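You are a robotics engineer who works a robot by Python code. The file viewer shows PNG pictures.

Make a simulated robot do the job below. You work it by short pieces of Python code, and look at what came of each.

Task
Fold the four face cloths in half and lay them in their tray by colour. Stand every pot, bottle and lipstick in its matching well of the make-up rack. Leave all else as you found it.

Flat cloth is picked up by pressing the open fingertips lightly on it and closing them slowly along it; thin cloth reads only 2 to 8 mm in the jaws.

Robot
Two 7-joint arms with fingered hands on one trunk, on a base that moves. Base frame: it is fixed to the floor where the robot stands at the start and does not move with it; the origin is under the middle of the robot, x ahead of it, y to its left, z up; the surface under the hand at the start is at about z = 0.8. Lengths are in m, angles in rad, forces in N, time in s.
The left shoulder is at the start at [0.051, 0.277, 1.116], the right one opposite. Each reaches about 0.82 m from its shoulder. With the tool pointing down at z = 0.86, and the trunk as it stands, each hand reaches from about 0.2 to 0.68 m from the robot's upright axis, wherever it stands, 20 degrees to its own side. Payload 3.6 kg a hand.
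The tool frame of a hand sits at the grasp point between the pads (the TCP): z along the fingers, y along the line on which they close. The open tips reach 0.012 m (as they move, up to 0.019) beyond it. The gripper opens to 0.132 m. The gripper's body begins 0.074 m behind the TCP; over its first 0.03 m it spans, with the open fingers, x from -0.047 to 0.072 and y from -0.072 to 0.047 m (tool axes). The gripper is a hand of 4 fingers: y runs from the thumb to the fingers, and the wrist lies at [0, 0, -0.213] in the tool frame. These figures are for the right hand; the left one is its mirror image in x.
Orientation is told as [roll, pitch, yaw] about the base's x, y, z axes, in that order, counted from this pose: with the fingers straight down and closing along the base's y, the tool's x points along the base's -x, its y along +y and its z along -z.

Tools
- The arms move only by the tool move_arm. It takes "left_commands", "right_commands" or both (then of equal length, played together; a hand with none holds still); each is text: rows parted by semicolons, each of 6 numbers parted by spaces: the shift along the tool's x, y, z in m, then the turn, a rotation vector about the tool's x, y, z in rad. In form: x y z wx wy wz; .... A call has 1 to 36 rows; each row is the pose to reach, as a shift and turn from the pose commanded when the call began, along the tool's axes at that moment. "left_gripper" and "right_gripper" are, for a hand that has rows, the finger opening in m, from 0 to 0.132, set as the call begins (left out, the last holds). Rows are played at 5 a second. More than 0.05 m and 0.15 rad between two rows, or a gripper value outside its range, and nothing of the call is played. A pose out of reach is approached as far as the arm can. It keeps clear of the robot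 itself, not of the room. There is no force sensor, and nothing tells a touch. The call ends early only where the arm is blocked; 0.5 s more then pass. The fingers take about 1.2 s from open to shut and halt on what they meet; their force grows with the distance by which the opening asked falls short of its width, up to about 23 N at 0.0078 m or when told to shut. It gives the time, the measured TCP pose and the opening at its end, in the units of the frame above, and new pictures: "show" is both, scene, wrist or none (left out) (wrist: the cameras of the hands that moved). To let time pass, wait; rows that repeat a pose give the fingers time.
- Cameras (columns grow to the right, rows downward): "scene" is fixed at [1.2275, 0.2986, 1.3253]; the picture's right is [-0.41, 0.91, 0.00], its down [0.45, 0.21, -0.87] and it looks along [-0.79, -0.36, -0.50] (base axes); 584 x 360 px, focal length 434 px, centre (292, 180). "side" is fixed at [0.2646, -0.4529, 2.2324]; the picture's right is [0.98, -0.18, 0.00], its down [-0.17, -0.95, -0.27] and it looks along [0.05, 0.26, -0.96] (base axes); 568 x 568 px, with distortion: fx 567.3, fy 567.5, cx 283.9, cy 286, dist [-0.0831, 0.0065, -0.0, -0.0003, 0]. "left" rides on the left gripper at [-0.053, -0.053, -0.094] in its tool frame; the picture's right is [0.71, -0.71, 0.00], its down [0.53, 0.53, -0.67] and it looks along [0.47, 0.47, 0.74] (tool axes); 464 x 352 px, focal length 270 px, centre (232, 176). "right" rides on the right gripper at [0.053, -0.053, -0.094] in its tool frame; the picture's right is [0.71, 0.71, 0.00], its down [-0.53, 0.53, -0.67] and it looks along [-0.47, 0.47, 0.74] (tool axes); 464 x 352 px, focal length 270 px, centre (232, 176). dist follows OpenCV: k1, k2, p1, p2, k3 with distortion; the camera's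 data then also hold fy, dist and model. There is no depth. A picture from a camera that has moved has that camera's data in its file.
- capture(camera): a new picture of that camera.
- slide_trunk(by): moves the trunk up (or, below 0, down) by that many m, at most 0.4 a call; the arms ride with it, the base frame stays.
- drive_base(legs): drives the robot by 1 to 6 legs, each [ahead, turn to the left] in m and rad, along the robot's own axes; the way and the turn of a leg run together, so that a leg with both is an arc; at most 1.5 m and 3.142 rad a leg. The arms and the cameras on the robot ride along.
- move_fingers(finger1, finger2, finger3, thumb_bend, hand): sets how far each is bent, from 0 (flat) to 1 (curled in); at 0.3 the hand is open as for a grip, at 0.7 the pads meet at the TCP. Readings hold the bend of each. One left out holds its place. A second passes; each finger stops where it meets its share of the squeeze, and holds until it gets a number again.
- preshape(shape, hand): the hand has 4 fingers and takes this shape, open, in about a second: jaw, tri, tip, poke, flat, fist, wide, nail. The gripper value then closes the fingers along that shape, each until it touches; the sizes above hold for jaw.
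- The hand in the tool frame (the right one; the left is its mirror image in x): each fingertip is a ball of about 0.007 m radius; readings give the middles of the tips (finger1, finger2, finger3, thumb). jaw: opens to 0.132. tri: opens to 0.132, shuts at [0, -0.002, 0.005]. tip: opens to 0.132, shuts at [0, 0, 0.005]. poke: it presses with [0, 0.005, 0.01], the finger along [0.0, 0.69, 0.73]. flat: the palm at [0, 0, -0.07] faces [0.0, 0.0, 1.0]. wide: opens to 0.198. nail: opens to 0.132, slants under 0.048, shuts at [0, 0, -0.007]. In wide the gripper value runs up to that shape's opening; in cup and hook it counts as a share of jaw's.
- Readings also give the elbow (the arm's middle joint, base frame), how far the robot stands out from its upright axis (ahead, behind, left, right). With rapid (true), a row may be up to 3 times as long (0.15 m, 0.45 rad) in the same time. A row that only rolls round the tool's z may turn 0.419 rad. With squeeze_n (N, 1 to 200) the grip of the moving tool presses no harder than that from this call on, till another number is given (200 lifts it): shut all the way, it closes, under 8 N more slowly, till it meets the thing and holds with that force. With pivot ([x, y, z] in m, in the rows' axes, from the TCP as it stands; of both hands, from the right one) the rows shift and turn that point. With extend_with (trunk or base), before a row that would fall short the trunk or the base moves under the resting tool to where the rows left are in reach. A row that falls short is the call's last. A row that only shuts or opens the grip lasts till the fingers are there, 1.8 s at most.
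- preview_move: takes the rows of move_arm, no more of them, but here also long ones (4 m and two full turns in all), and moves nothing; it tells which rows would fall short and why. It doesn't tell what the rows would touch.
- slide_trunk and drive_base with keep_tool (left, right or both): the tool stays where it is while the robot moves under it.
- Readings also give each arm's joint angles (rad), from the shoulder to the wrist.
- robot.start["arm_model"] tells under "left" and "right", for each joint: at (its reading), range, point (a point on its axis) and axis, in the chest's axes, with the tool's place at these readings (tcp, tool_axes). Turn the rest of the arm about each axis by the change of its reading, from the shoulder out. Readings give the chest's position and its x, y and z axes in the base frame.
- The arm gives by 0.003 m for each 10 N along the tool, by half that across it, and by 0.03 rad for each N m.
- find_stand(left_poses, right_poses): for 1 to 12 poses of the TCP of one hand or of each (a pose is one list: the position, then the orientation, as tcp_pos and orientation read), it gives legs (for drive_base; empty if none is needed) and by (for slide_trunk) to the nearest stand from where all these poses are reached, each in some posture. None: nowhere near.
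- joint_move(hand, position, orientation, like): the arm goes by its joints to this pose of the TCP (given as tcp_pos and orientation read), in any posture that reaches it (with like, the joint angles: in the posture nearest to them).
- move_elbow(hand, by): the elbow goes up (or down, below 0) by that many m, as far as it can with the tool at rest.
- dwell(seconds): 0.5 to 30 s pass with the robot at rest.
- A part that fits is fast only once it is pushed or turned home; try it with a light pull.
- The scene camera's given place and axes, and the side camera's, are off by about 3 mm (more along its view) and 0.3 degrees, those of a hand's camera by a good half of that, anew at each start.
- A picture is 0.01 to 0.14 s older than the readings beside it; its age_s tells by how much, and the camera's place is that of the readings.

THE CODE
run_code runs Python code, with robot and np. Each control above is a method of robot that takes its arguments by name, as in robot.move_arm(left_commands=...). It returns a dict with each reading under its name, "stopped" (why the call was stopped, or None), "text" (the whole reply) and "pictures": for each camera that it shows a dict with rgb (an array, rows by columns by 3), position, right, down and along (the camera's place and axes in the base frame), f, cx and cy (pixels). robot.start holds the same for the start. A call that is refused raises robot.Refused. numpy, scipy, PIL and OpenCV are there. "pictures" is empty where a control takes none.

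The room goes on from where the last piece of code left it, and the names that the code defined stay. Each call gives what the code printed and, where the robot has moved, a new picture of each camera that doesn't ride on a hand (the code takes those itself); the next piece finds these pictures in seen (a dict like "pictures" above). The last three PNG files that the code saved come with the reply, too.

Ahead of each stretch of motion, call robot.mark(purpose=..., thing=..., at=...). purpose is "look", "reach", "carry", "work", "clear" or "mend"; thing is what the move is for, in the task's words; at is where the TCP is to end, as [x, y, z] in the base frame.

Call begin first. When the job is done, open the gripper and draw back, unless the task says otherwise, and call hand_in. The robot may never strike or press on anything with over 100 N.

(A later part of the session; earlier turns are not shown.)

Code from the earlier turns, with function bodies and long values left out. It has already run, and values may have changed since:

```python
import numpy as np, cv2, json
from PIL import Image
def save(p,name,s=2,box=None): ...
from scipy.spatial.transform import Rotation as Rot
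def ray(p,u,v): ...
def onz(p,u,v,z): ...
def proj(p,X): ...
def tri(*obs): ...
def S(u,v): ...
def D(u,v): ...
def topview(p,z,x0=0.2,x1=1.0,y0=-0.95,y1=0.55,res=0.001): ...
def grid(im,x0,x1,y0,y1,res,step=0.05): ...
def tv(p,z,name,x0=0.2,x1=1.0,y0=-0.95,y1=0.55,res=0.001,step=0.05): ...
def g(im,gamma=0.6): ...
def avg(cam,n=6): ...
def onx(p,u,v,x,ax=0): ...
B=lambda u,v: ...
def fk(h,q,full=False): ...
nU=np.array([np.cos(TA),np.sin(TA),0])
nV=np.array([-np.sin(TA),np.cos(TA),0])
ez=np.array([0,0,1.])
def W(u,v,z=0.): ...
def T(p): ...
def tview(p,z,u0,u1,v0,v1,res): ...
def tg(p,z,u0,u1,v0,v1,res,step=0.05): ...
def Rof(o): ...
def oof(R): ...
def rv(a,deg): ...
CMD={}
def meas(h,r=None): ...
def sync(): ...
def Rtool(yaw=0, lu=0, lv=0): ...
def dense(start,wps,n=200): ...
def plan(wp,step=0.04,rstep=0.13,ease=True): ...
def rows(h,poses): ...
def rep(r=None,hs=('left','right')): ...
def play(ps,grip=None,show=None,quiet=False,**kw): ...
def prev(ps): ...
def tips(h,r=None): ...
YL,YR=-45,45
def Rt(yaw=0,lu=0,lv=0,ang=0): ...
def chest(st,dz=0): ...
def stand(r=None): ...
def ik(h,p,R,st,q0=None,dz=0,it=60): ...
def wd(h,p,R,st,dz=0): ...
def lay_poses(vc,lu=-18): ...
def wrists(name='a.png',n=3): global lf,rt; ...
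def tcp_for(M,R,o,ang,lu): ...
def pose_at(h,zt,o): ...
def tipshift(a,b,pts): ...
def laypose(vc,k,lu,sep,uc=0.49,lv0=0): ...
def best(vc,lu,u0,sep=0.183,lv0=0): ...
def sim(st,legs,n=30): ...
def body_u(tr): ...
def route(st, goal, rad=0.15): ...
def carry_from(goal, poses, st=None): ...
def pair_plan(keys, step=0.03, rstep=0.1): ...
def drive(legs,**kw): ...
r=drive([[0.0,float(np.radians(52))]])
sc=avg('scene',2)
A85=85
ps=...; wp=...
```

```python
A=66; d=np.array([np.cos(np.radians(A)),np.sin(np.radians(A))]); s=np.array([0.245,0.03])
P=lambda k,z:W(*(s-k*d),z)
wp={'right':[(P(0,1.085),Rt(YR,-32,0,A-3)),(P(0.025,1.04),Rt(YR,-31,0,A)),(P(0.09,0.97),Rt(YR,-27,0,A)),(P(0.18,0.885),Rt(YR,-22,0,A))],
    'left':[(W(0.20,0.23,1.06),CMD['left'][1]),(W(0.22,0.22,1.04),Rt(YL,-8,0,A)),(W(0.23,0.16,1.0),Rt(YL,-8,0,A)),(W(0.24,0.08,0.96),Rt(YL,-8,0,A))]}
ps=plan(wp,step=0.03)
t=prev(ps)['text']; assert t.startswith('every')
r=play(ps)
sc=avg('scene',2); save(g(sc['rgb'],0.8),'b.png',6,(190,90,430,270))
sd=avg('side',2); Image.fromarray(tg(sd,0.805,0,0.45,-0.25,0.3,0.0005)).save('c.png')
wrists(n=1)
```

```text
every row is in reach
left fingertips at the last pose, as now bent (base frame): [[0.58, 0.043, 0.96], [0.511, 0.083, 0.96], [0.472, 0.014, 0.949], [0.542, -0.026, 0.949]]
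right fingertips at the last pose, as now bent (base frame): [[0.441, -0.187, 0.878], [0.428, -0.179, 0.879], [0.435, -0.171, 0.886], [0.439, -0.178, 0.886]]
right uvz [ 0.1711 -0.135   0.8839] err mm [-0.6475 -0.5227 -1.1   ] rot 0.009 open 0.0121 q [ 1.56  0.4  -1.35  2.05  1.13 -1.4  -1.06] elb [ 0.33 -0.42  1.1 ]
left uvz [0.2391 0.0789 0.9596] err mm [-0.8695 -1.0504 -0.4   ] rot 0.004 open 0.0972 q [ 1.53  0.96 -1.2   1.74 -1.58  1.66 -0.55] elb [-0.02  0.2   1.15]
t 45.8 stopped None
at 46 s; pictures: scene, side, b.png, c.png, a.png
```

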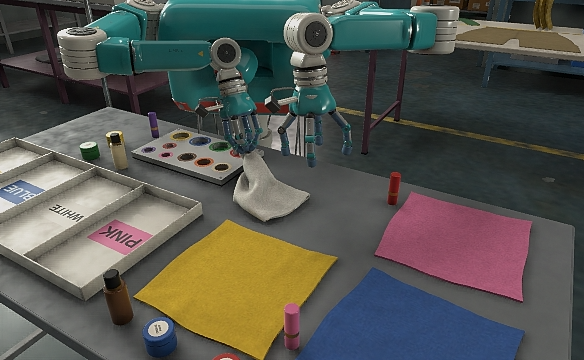

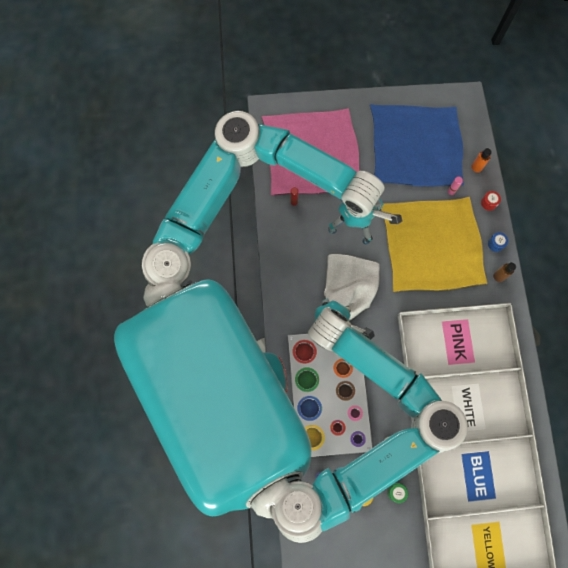

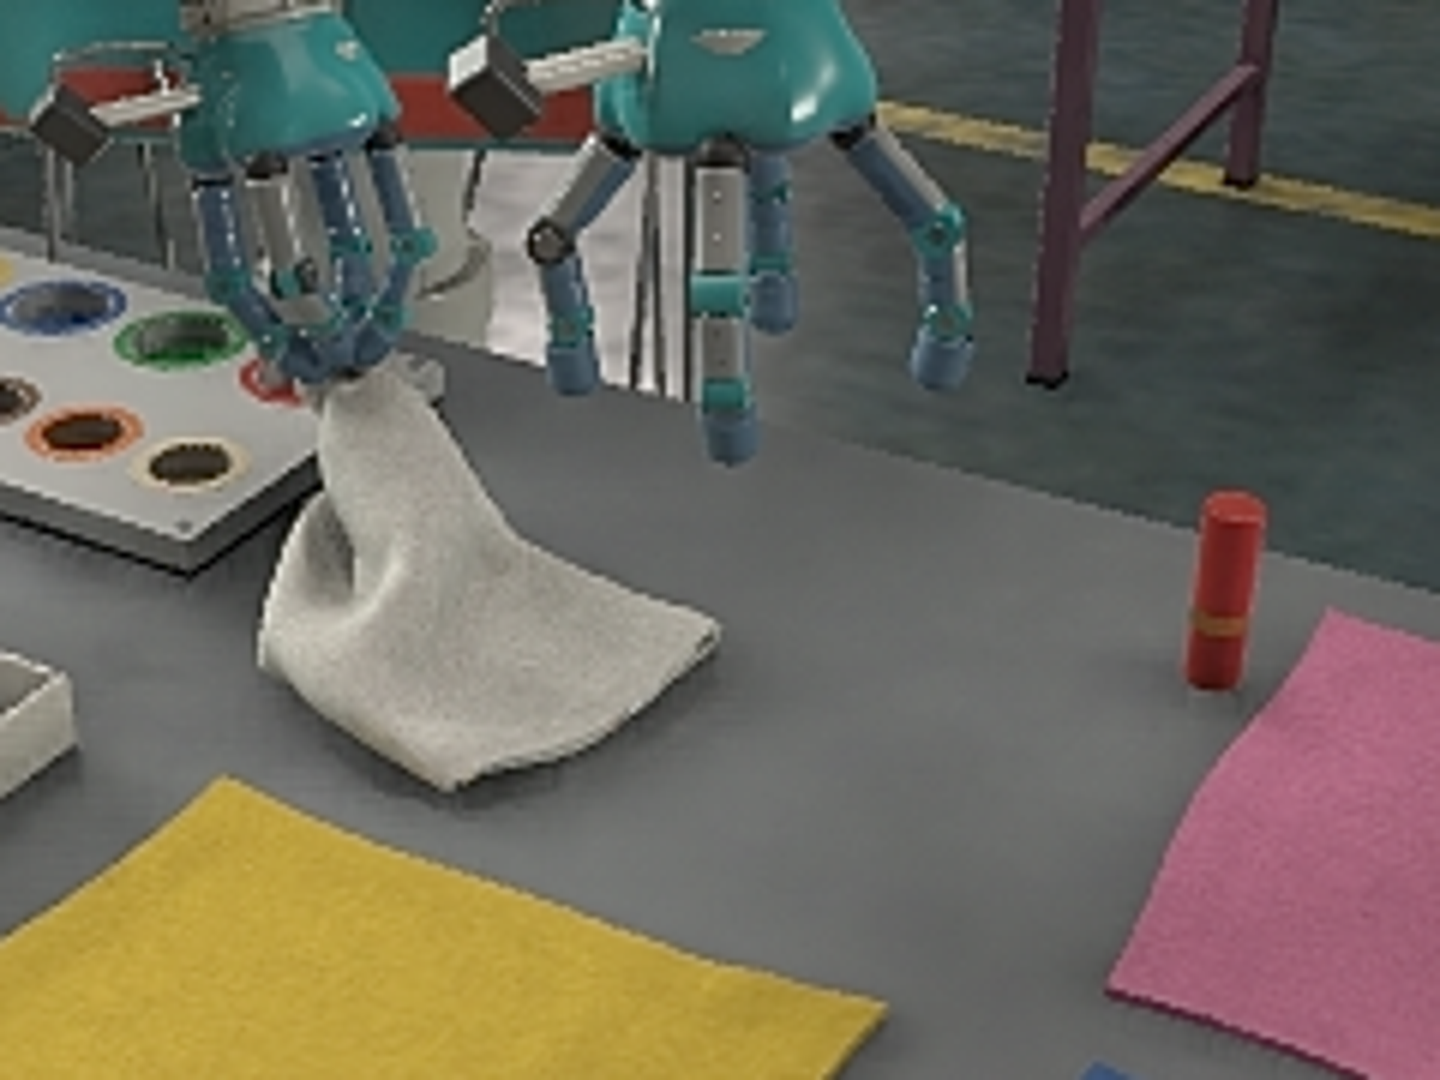

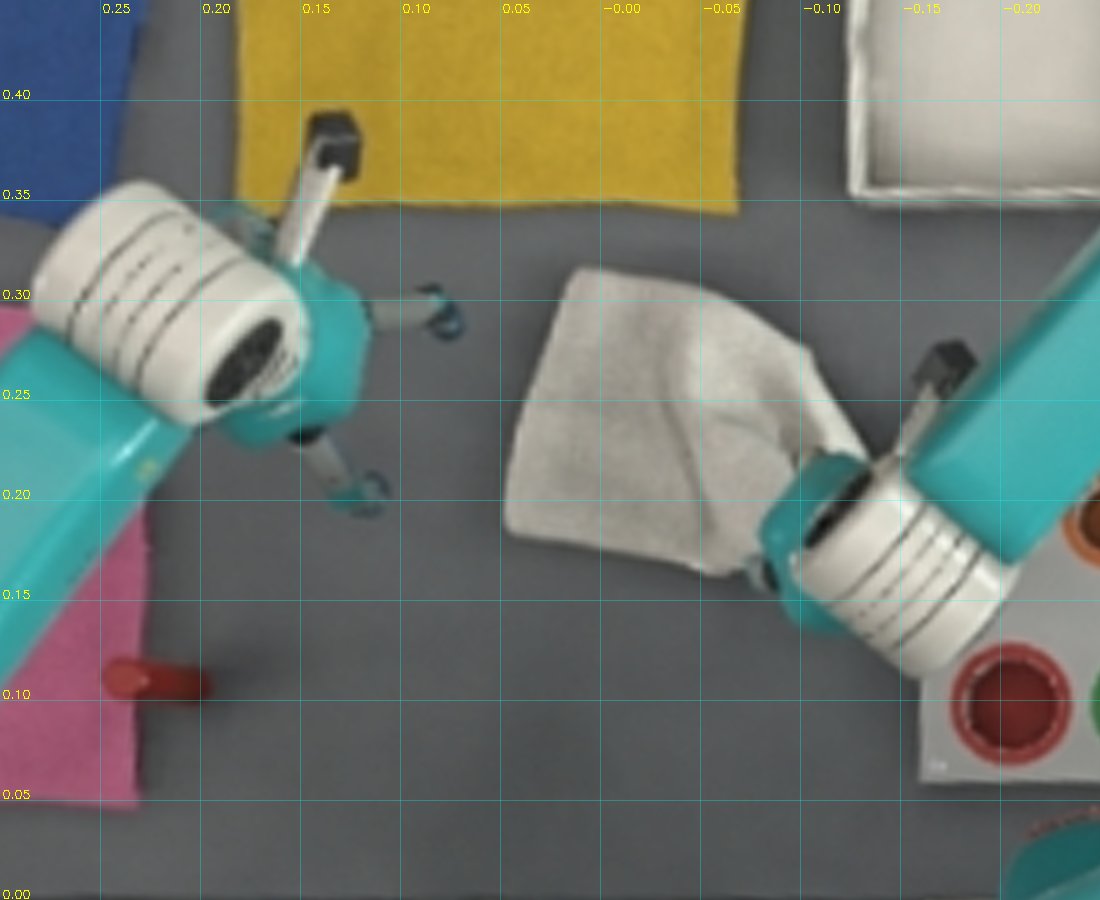

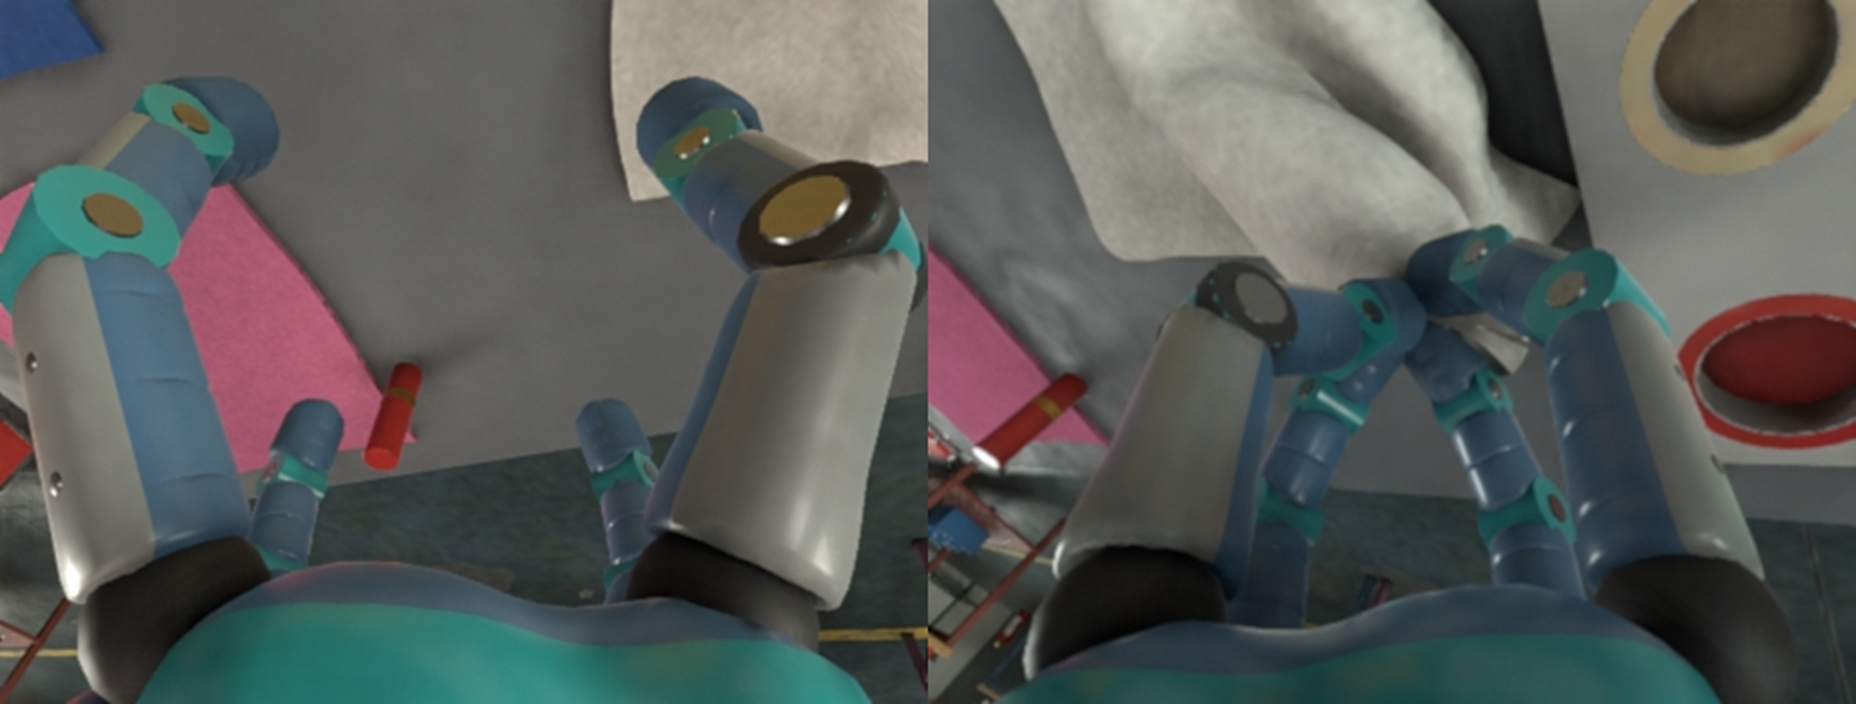

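```python
sc=avg('scene',10); lf=avg('left',5)
im=sc['rgb'][170:230,225:320].astype(float); im=np.clip((im-30)*1.6,0,255).astype(np.uint8)
Image.fromarray(im).resize((95*16,60*16),Image.LANCZOS).save('a.png')
Image.fromarray(np.concatenate([tg(p,0.81,0.12,0.36,-0.1,0.1,0.0003,0.02) for p in (sc,lf)],1)).save('b.png')
print(robot.capture(camera='scene')['text'])
```

```text
taken
at 46 s; pictures: a.png, b.png
```

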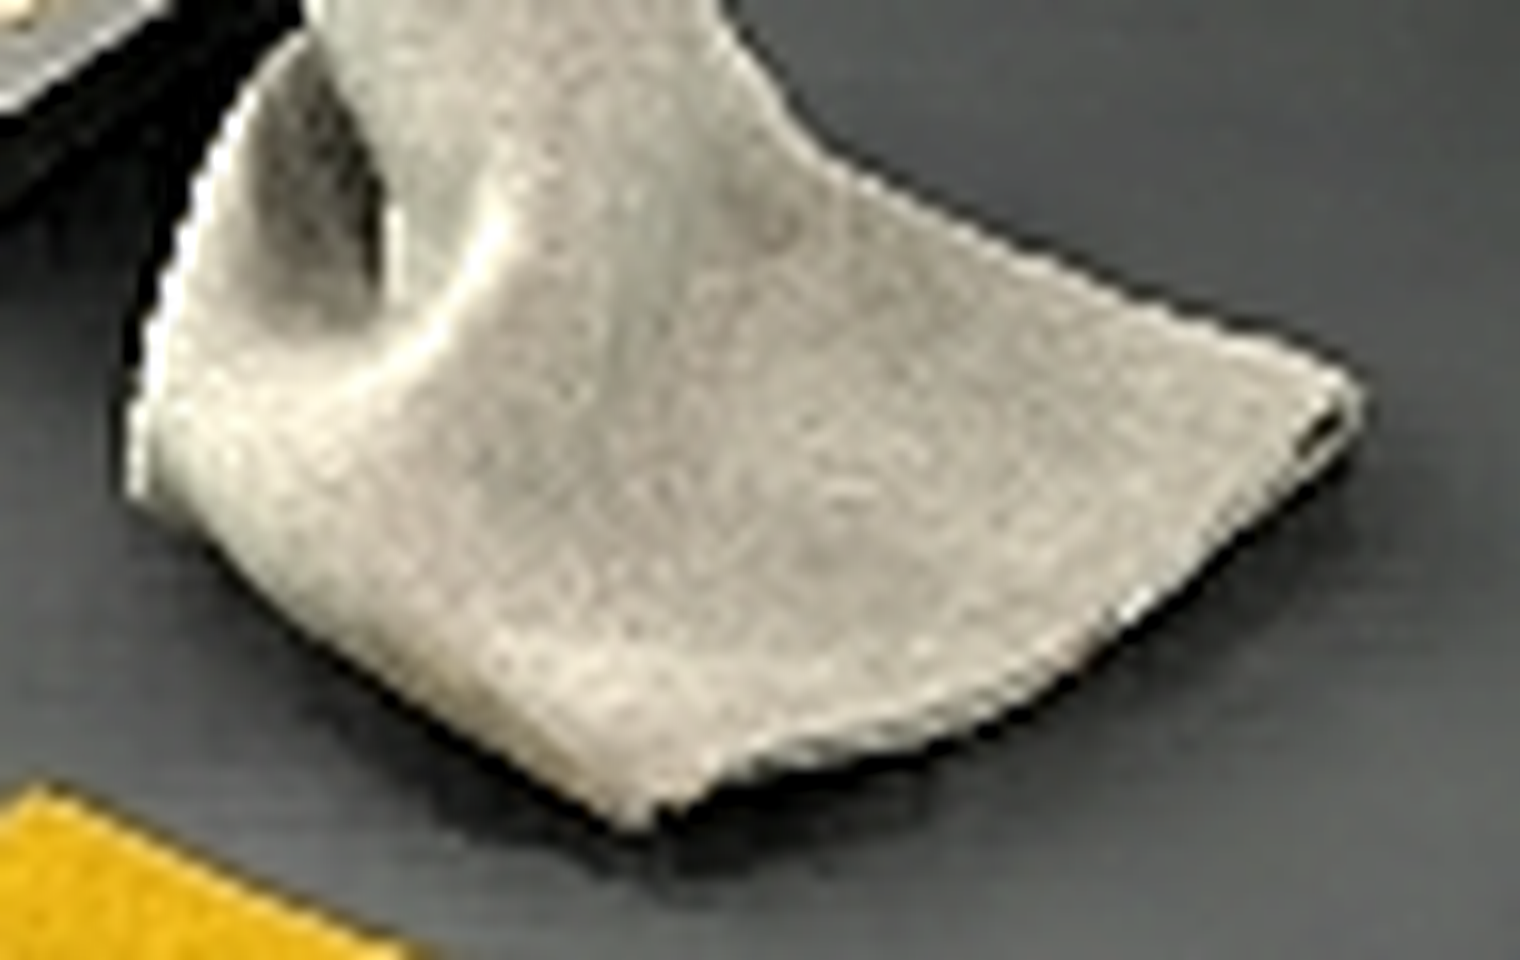

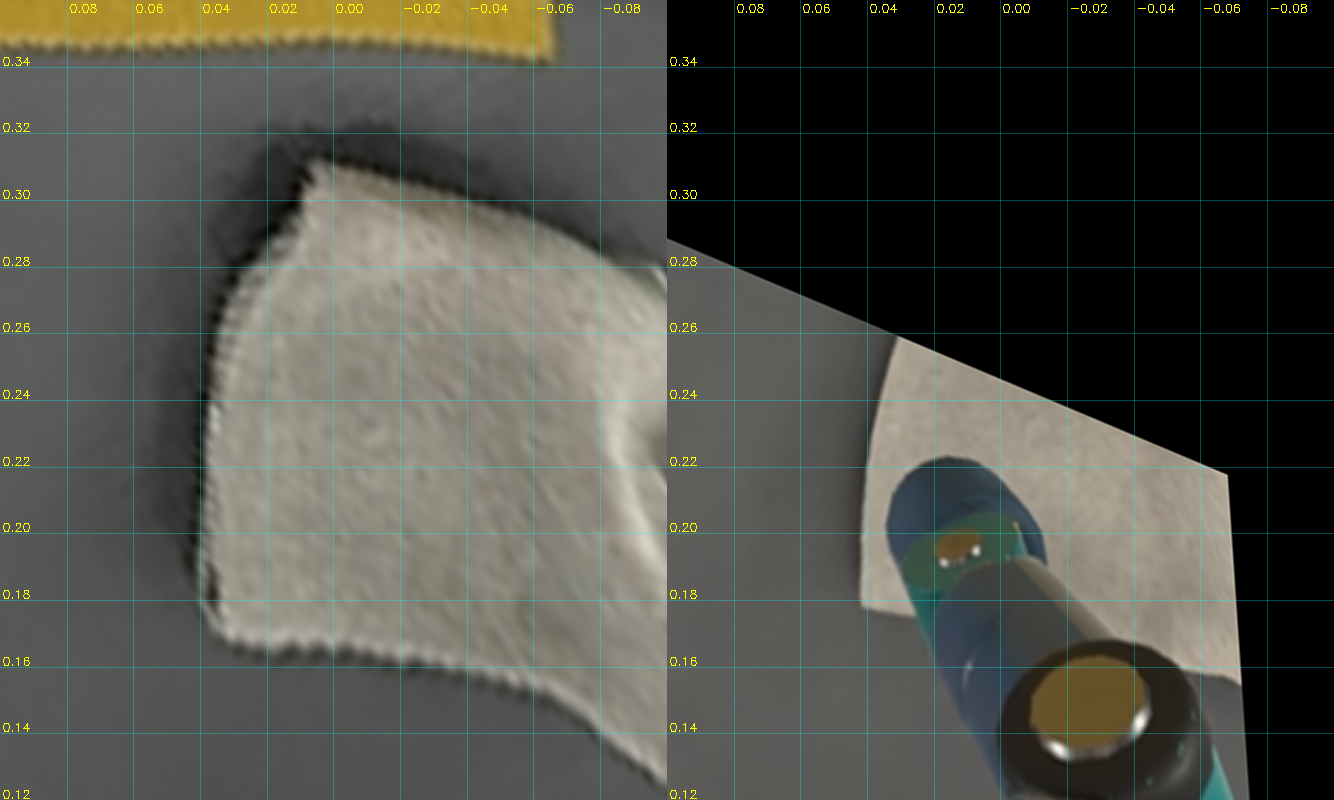

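```python
def pinch_pose(h,M,o,ang,lu,lv=0):
    R=Rt(YL if h=='left' else YR,lu,lv,ang)
    eu=rv(ez,ang)@rv(nU,-lv)@rv(nV,lu)@nU
    a=(o/2+0.007)/np.sqrt(2)
    return (M-0.005*R[:,2]+(1 if lu<0 else -1)*a*eu,R)
def trim(hs=('left','right'),k=0.6):
    for h in hs:
        p,R=meas(h); p0,Rc=CMD[h]
        CMD[h]=(p0+k*(p-p0),Rc@Rot.from_rotvec(k*Rot.from_matrix(Rc.T@R).as_rotvec()).as_matrix())
trim()
robot.mark(purpose='mend',thing='white face cloth',at=W(0.185,0.03,0.82).tolist())
PL=lambda z,o:pinch_pose('left',W(0.181,0.014,z),o,80,-12,4)
ps=plan({'left':[PL(0.828,0.10)]},step=0.03); t=prev(ps)['text']; assert t.startswith('every')
r=play(ps); print(tips('left'))
wrists(n=2)
Image.fromarray(tg(lf,0.81,0.12,0.36,-0.1,0.1,0.0003,0.02)).save('b.png')
```

```text
every row is in reach
left fingertips at the last pose, as now bent (base frame): [[0.519, 0.034, 0.847], [0.443, 0.056, 0.842], [0.423, -0.02, 0.825], [0.5, -0.042, 0.831]]
left uvz [0.1853 0.0515 0.8431] err mm [-1.4599 -0.4957  1.8617] rot 0.004 open 0.0972 q [ 1.35  0.97 -1.34  2.04 -1.87  1.52 -0.02] elb [-0.03  0.22  1.1 ]
t 47.6 stopped None
[[0.2308 0.084  0.8492]
 [0.1528 0.0982 0.8439]
 [0.1397 0.0203 0.8271]
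 [0.2197 0.0071 0.8333]]
at 48 s; pictures: scene, side, a.png, b.png
```

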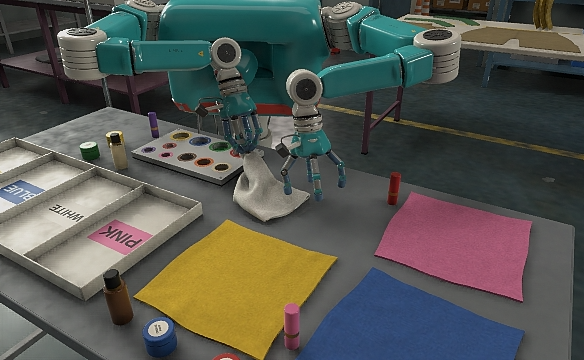

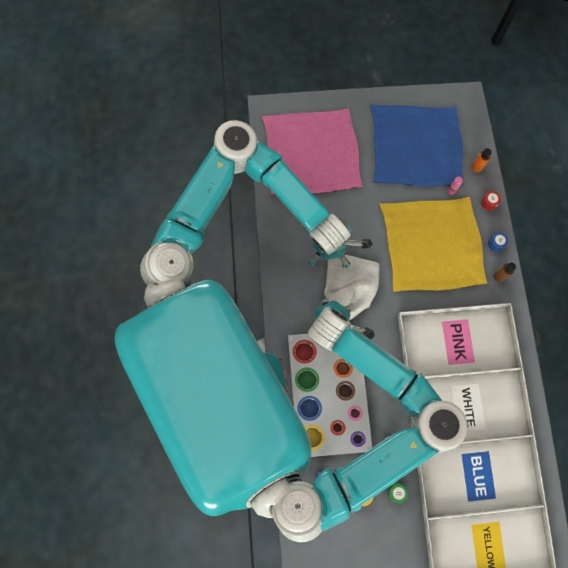

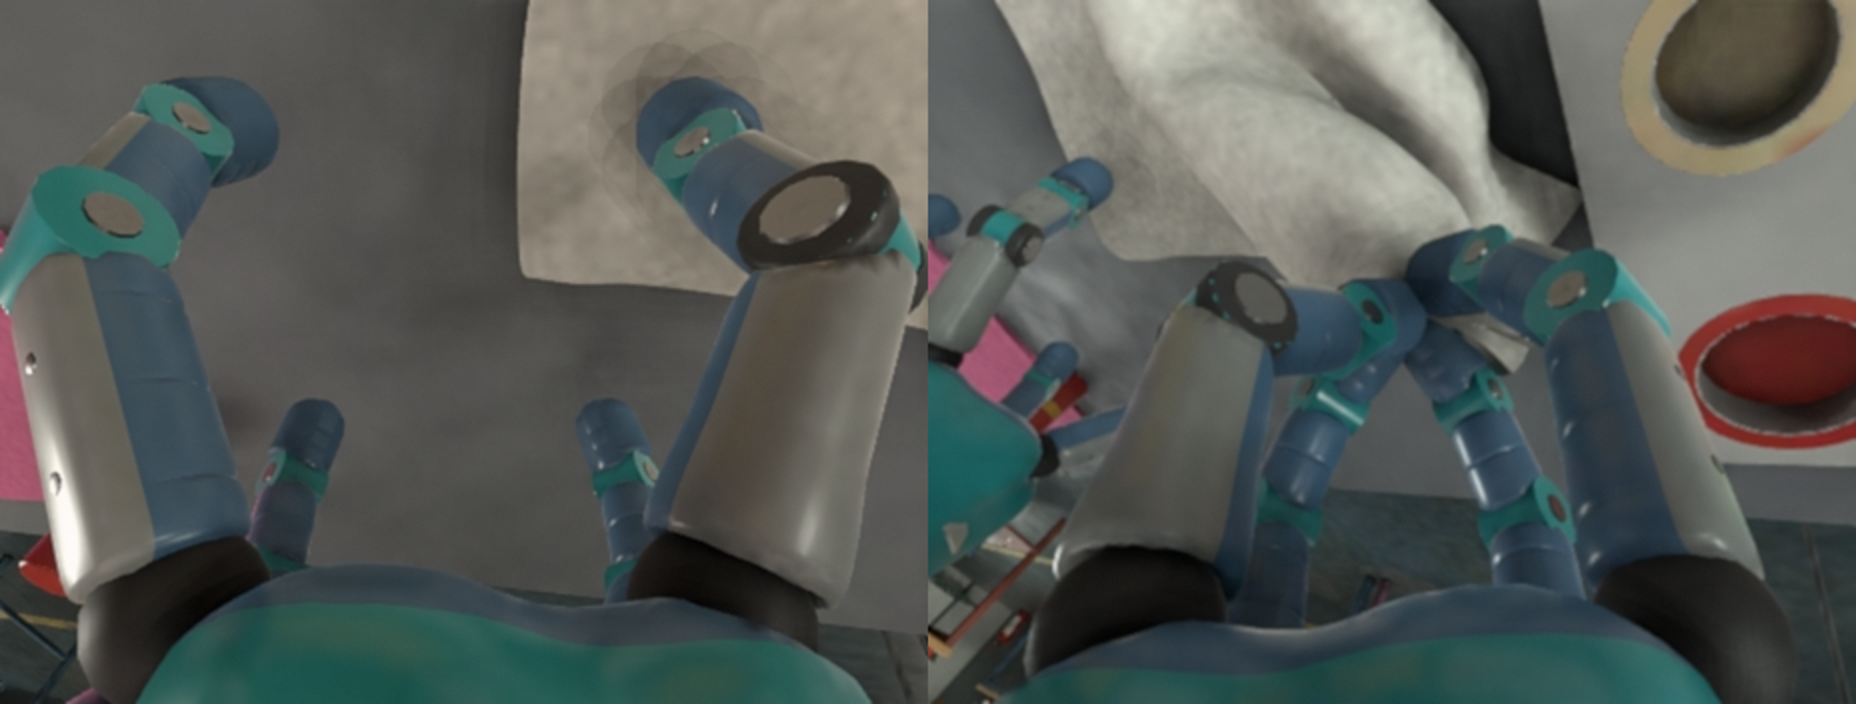

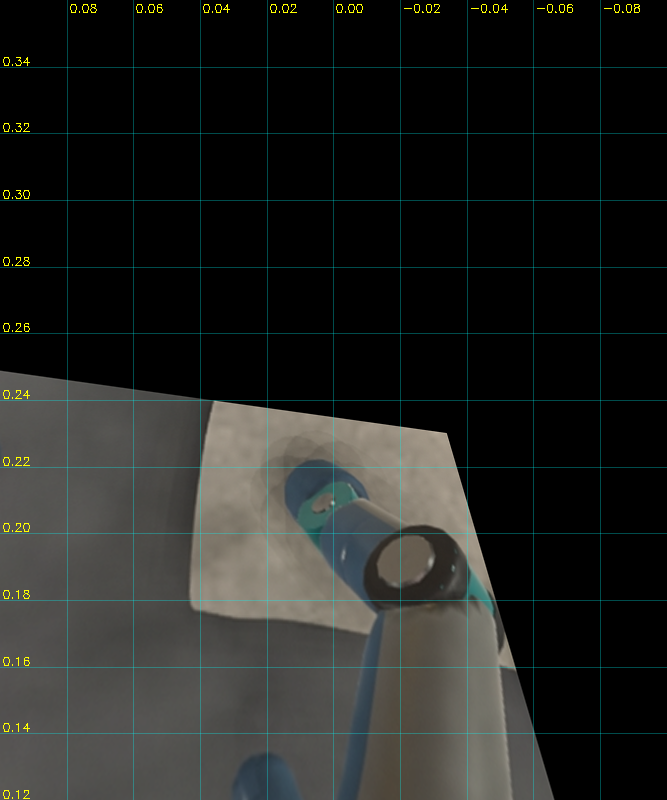

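```python
trim(['left'],1.0)
PL=lambda z,o:pinch_pose('left',W(0.182,0.016,z),o,80,-12,4)
r=play(plan({'left':[PL(0.8088,0.10)]},step=0.012),squeeze_n=10); print(tips('left').round(4).tolist())
for o in (0.078,0.056,0.036):
    r=play({'left':[PL(0.8085,o)]},grip={'left':o}); print(tips('left').round(4).tolist())
wrists(n=1)
save(g(avg('scene',2)['rgb'],0.8),'b.png',8,(210,120,350,240))
```

```text
left uvz [0.1877 0.0547 0.8241] err mm [-0.0712  0.7576  2.0617] rot 0.003 open 0.0967 q [ 1.32  0.96 -1.36  2.01 -1.91  1.49 -0.03] elb [-0.03  0.22  1.09]
t 48.4 stopped None
[[0.2332, 0.0872, 0.8305], [0.1552, 0.1015, 0.8247], [0.1429, 0.024, 0.8083], [0.2221, 0.0103, 0.8145]]
left uvz [0.1879 0.0477 0.8218] err mm [1.3366 1.2548 1.6749] rot 0.006 open 0.0886 q [ 1.32  0.94 -1.36  2.02 -1.91  1.5  -0.02] elb [-0.03  0.22  1.09]
t 49.1 stopped None
[[0.2267, 0.0755, 0.8267], [0.1598, 0.0862, 0.8218], [0.1475, 0.0193, 0.8074], [0.218, 0.0076, 0.8126]]
left uvz [0.1895 0.0391 0.8194] err mm [4.2067 0.1895 0.8882] rot 0.007 open 0.0624 q [ 1.32  0.92 -1.36  2.02 -1.92  1.5   0.01] elb [-0.02  0.21  1.08]
t 49.9 stopped None
[[0.2185, 0.0602, 0.8213], [0.1684, 0.0686, 0.8177], [0.1575, 0.0167, 0.8072], [0.2126, 0.0091, 0.811]]
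left uvz [0.1907 0.0346 0.8187] err mm [6.4602 2.511  1.6547] rot 0.016 open 0.0461 q [ 1.32  0.91 -1.36  2.03 -1.94  1.5   0.04] elb [-0.02  0.21  1.08]
t 50.6 stopped None
[[0.2121, 0.0497, 0.8194], [0.1764, 0.0577, 0.815], [0.1684, 0.0195, 0.8081], [0.2105, 0.0099, 0.8118]]
at 52 s; pictures: scene, side, a.png, b.png
```

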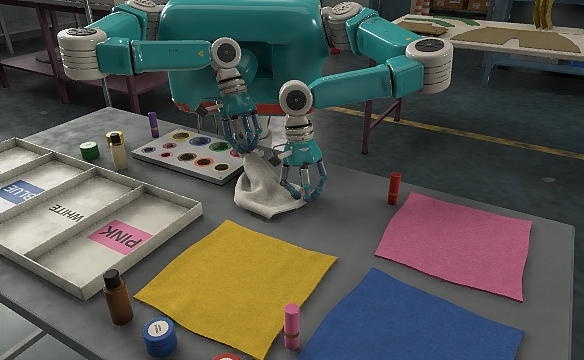

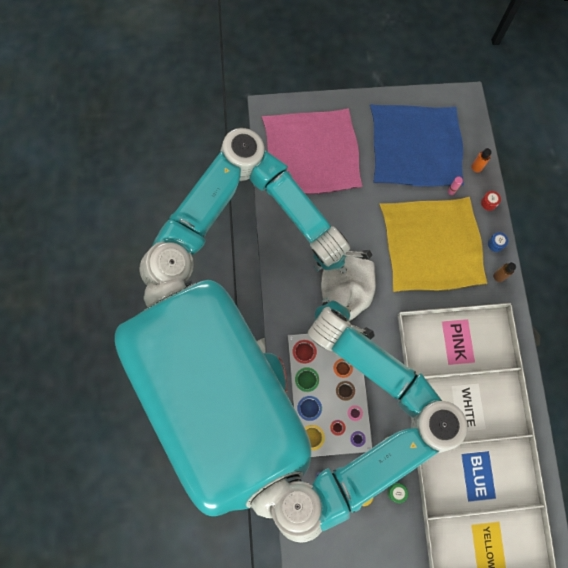

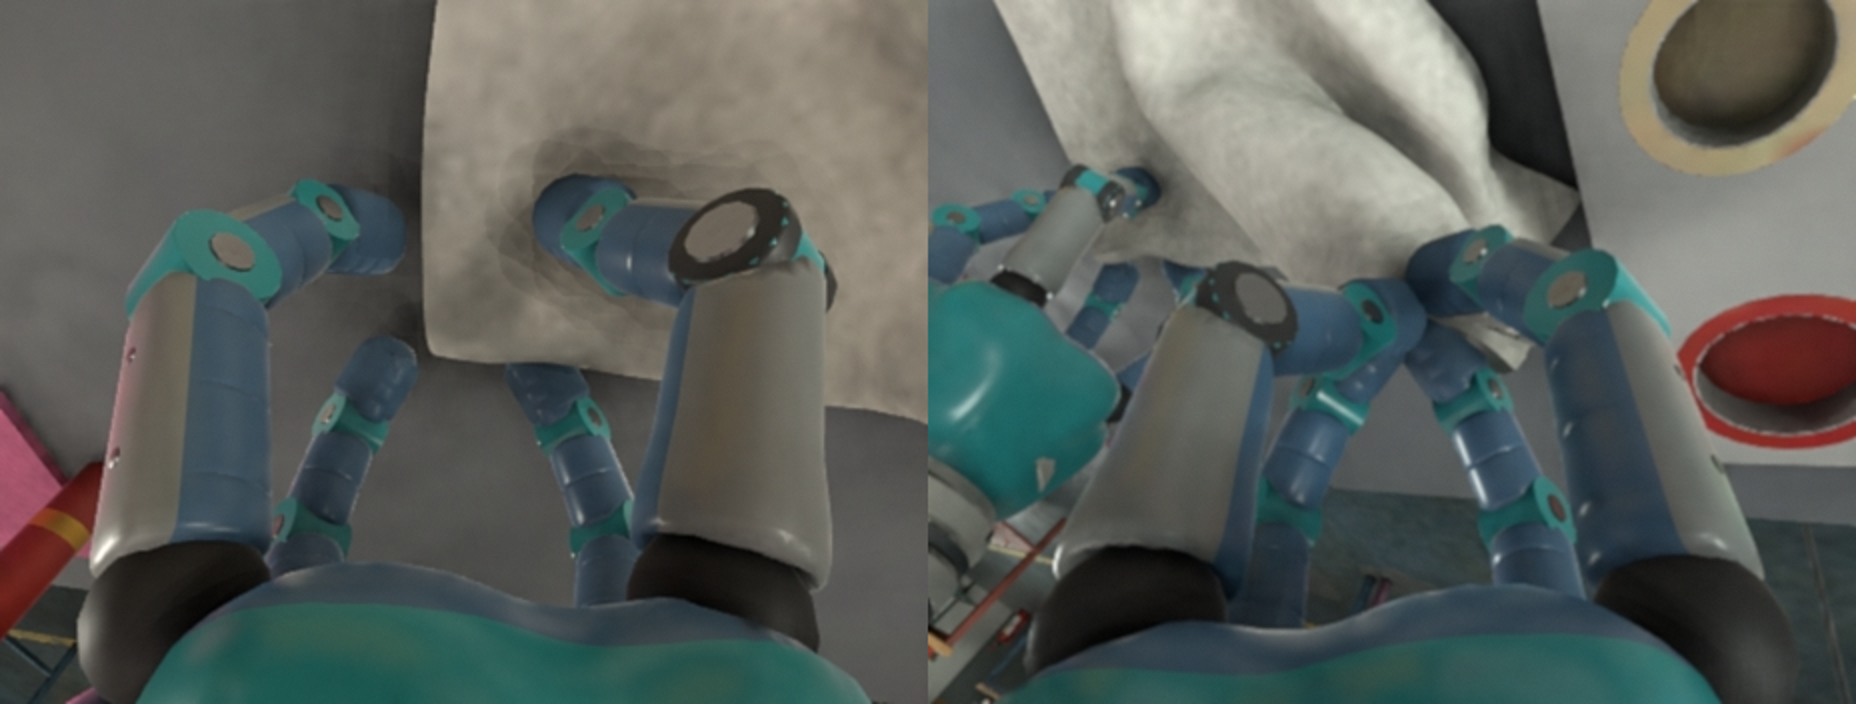

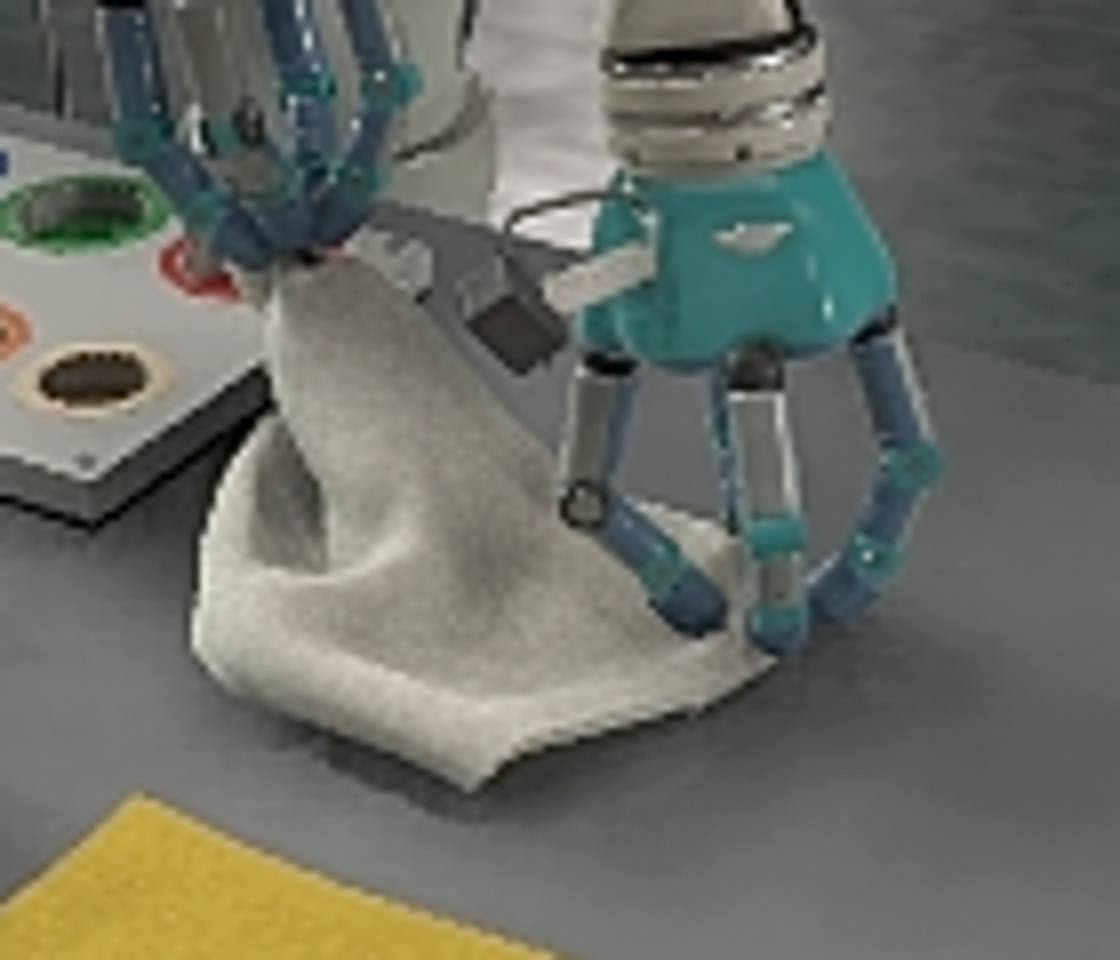

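```python
r=play({'left':[PL(0.809,0.02)]},grip={'left':0.02}); print(tips('left').round(4).tolist())
r=play({'left':[PL(0.809,0.012)]*3},grip={'left':0.0}); print(tips('left').round(4).tolist())
r=play({'left':[(CMD['left'][0]+ez*d,CMD['left'][1]) for d in (0.008,0.02,0.035)]}); print(tips('left').round(4).tolist())
wrists(n=1)
save(g(avg('scene',2)['rgb'],0.8),'b.png',8,(210,120,350,240))
```

```text
left uvz [0.1877 0.0282 0.8154] err mm [ 4.3639  1.547  -0.972 ] rot 0.011 open 0.0243 q [ 1.32  0.89 -1.37  2.04 -1.94  1.51  0.06] elb [-0.02  0.2   1.08]
t 52.5 stopped None
[[0.1956, 0.0327, 0.8166], [0.182, 0.0375, 0.815], [0.1785, 0.022, 0.8108], [0.196, 0.0169, 0.812]]
left uvz [0.1863 0.0269 0.8166] err mm [3.4206 3.0352 0.8146] rot 0.013 open 0.0218 q [ 1.32  0.89 -1.37  2.04 -1.95  1.52  0.07] elb [-0.02  0.21  1.08]
t 53.4 stopped None
[[0.1942, 0.0315, 0.8178], [0.1805, 0.0362, 0.8162], [0.1771, 0.0207, 0.812], [0.1942, 0.0167, 0.812]]
left uvz [0.1836 0.0259 0.8481] err mm [ 0.7139  1.9611 -2.6854] rot 0.006 open 0.0209 q [ 1.37  0.92 -1.33  2.07 -1.87  1.56  0.06] elb [-0.02  0.21  1.09]
t 54.4 stopped None
[[0.1912, 0.0319, 0.8474], [0.1784, 0.0345, 0.8459], [0.1744, 0.0197, 0.8436], [0.1914, 0.0155, 0.8435]]
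at 55 s; pictures: scene, side, a.png, b.png
```

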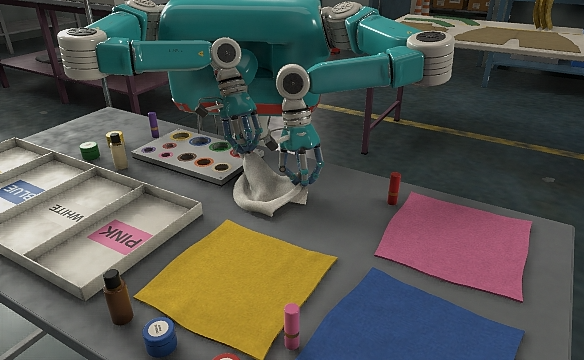

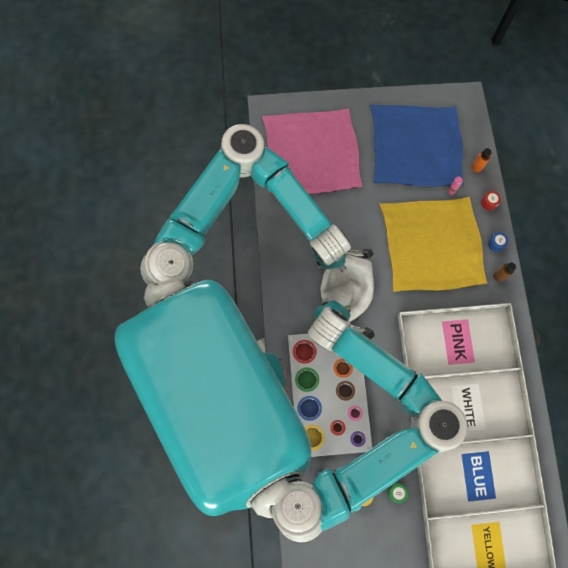

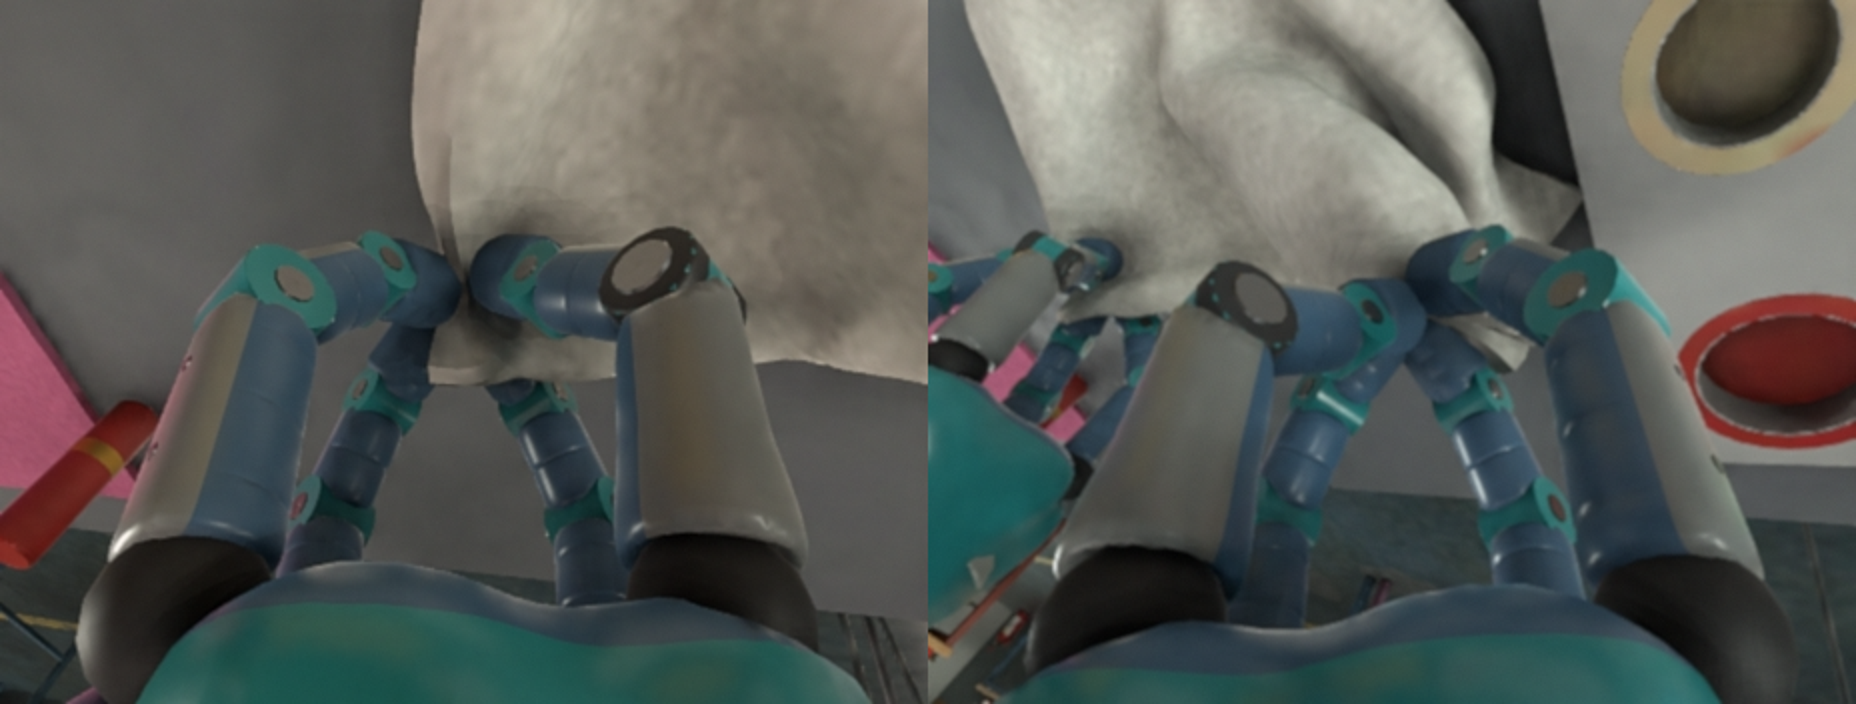

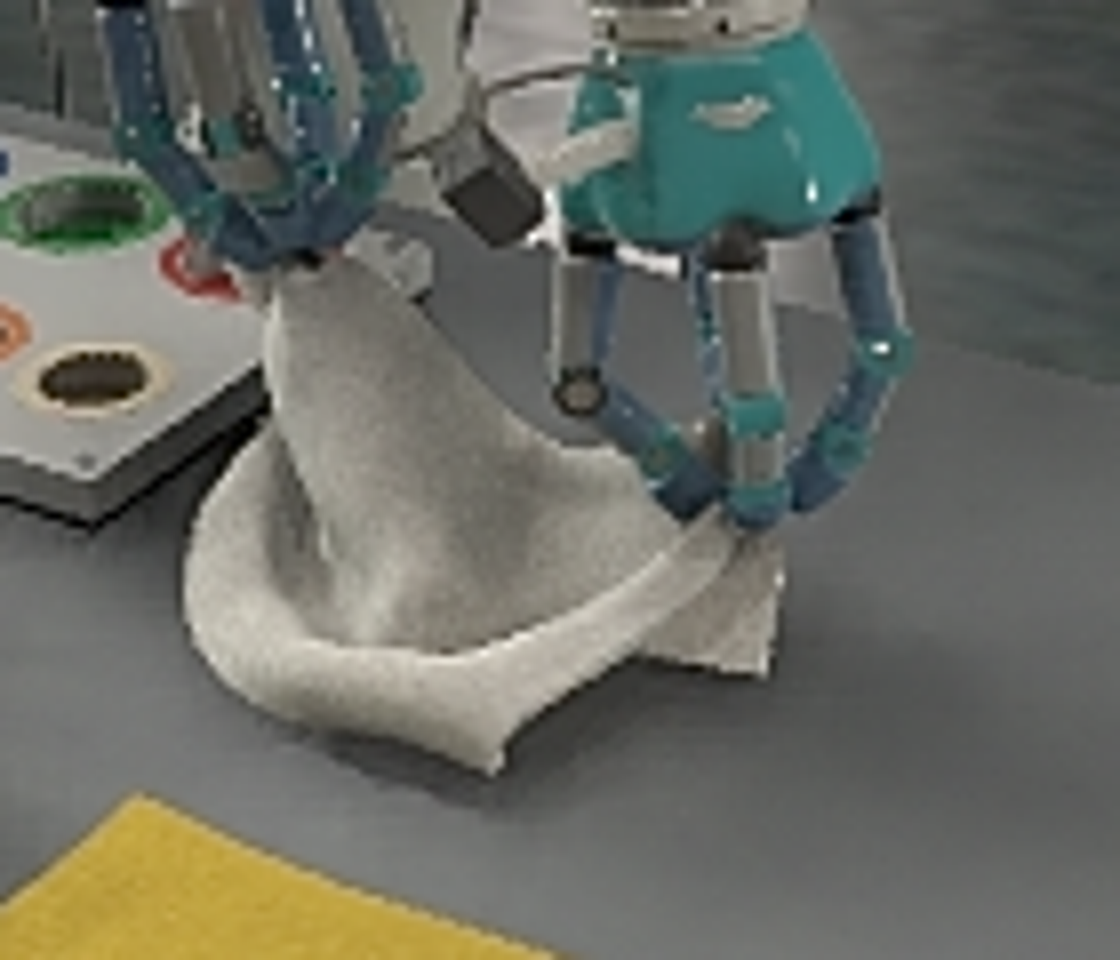

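```python
trim()
wp={'left':[(W(0.183,0.04,0.92),Rt(YL,-15,0,84)),(W(0.185,0.07,0.99),Rt(YL,-18,0,84))],'right':[(W(0.168,-0.13,0.94),Rt(YR,-20,0,75)),(W(0.165,-0.118,0.99),Rt(YR,-18,0,84))]}
ps=plan(wp,step=0.025); t=prev(ps)['text']; assert t.startswith('every')
r=play(ps)
wrists(n=1)
save(g(avg('scene',1)['rgb'],0.8),'b.png',7,(190,80,370,240))
```

```text
every row is in reach
left fingertips at the last pose, as now bent (base frame): [[0.479, 0.028, 0.99], [0.466, 0.032, 0.99], [0.463, 0.018, 0.985], [0.479, 0.014, 0.984]]
right fingertips at the last pose, as now bent (base frame): [[0.439, -0.17, 0.985], [0.425, -0.165, 0.986], [0.429, -0.156, 0.992], [0.434, -0.161, 0.993]]
left uvz [0.1862 0.0712 0.9904] err mm [1.2428 1.1583 0.4   ] rot 0.004 open 0.0209 q [ 1.66  1.02 -1.27  1.97 -1.57  1.78 -0.05] elb [-0.03  0.2   1.19]
right uvz [ 0.1665 -0.1203  0.9922] err mm [ 1.4559 -2.2534  2.2   ] rot 0.008 open 0.0116 q [ 1.73  0.43 -1.14  1.91  1.52 -1.44 -1.54] elb [ 0.33 -0.42  1.16]
t 56.5 stopped None
at 57 s; pictures: scene, side, a.png, b.png
```

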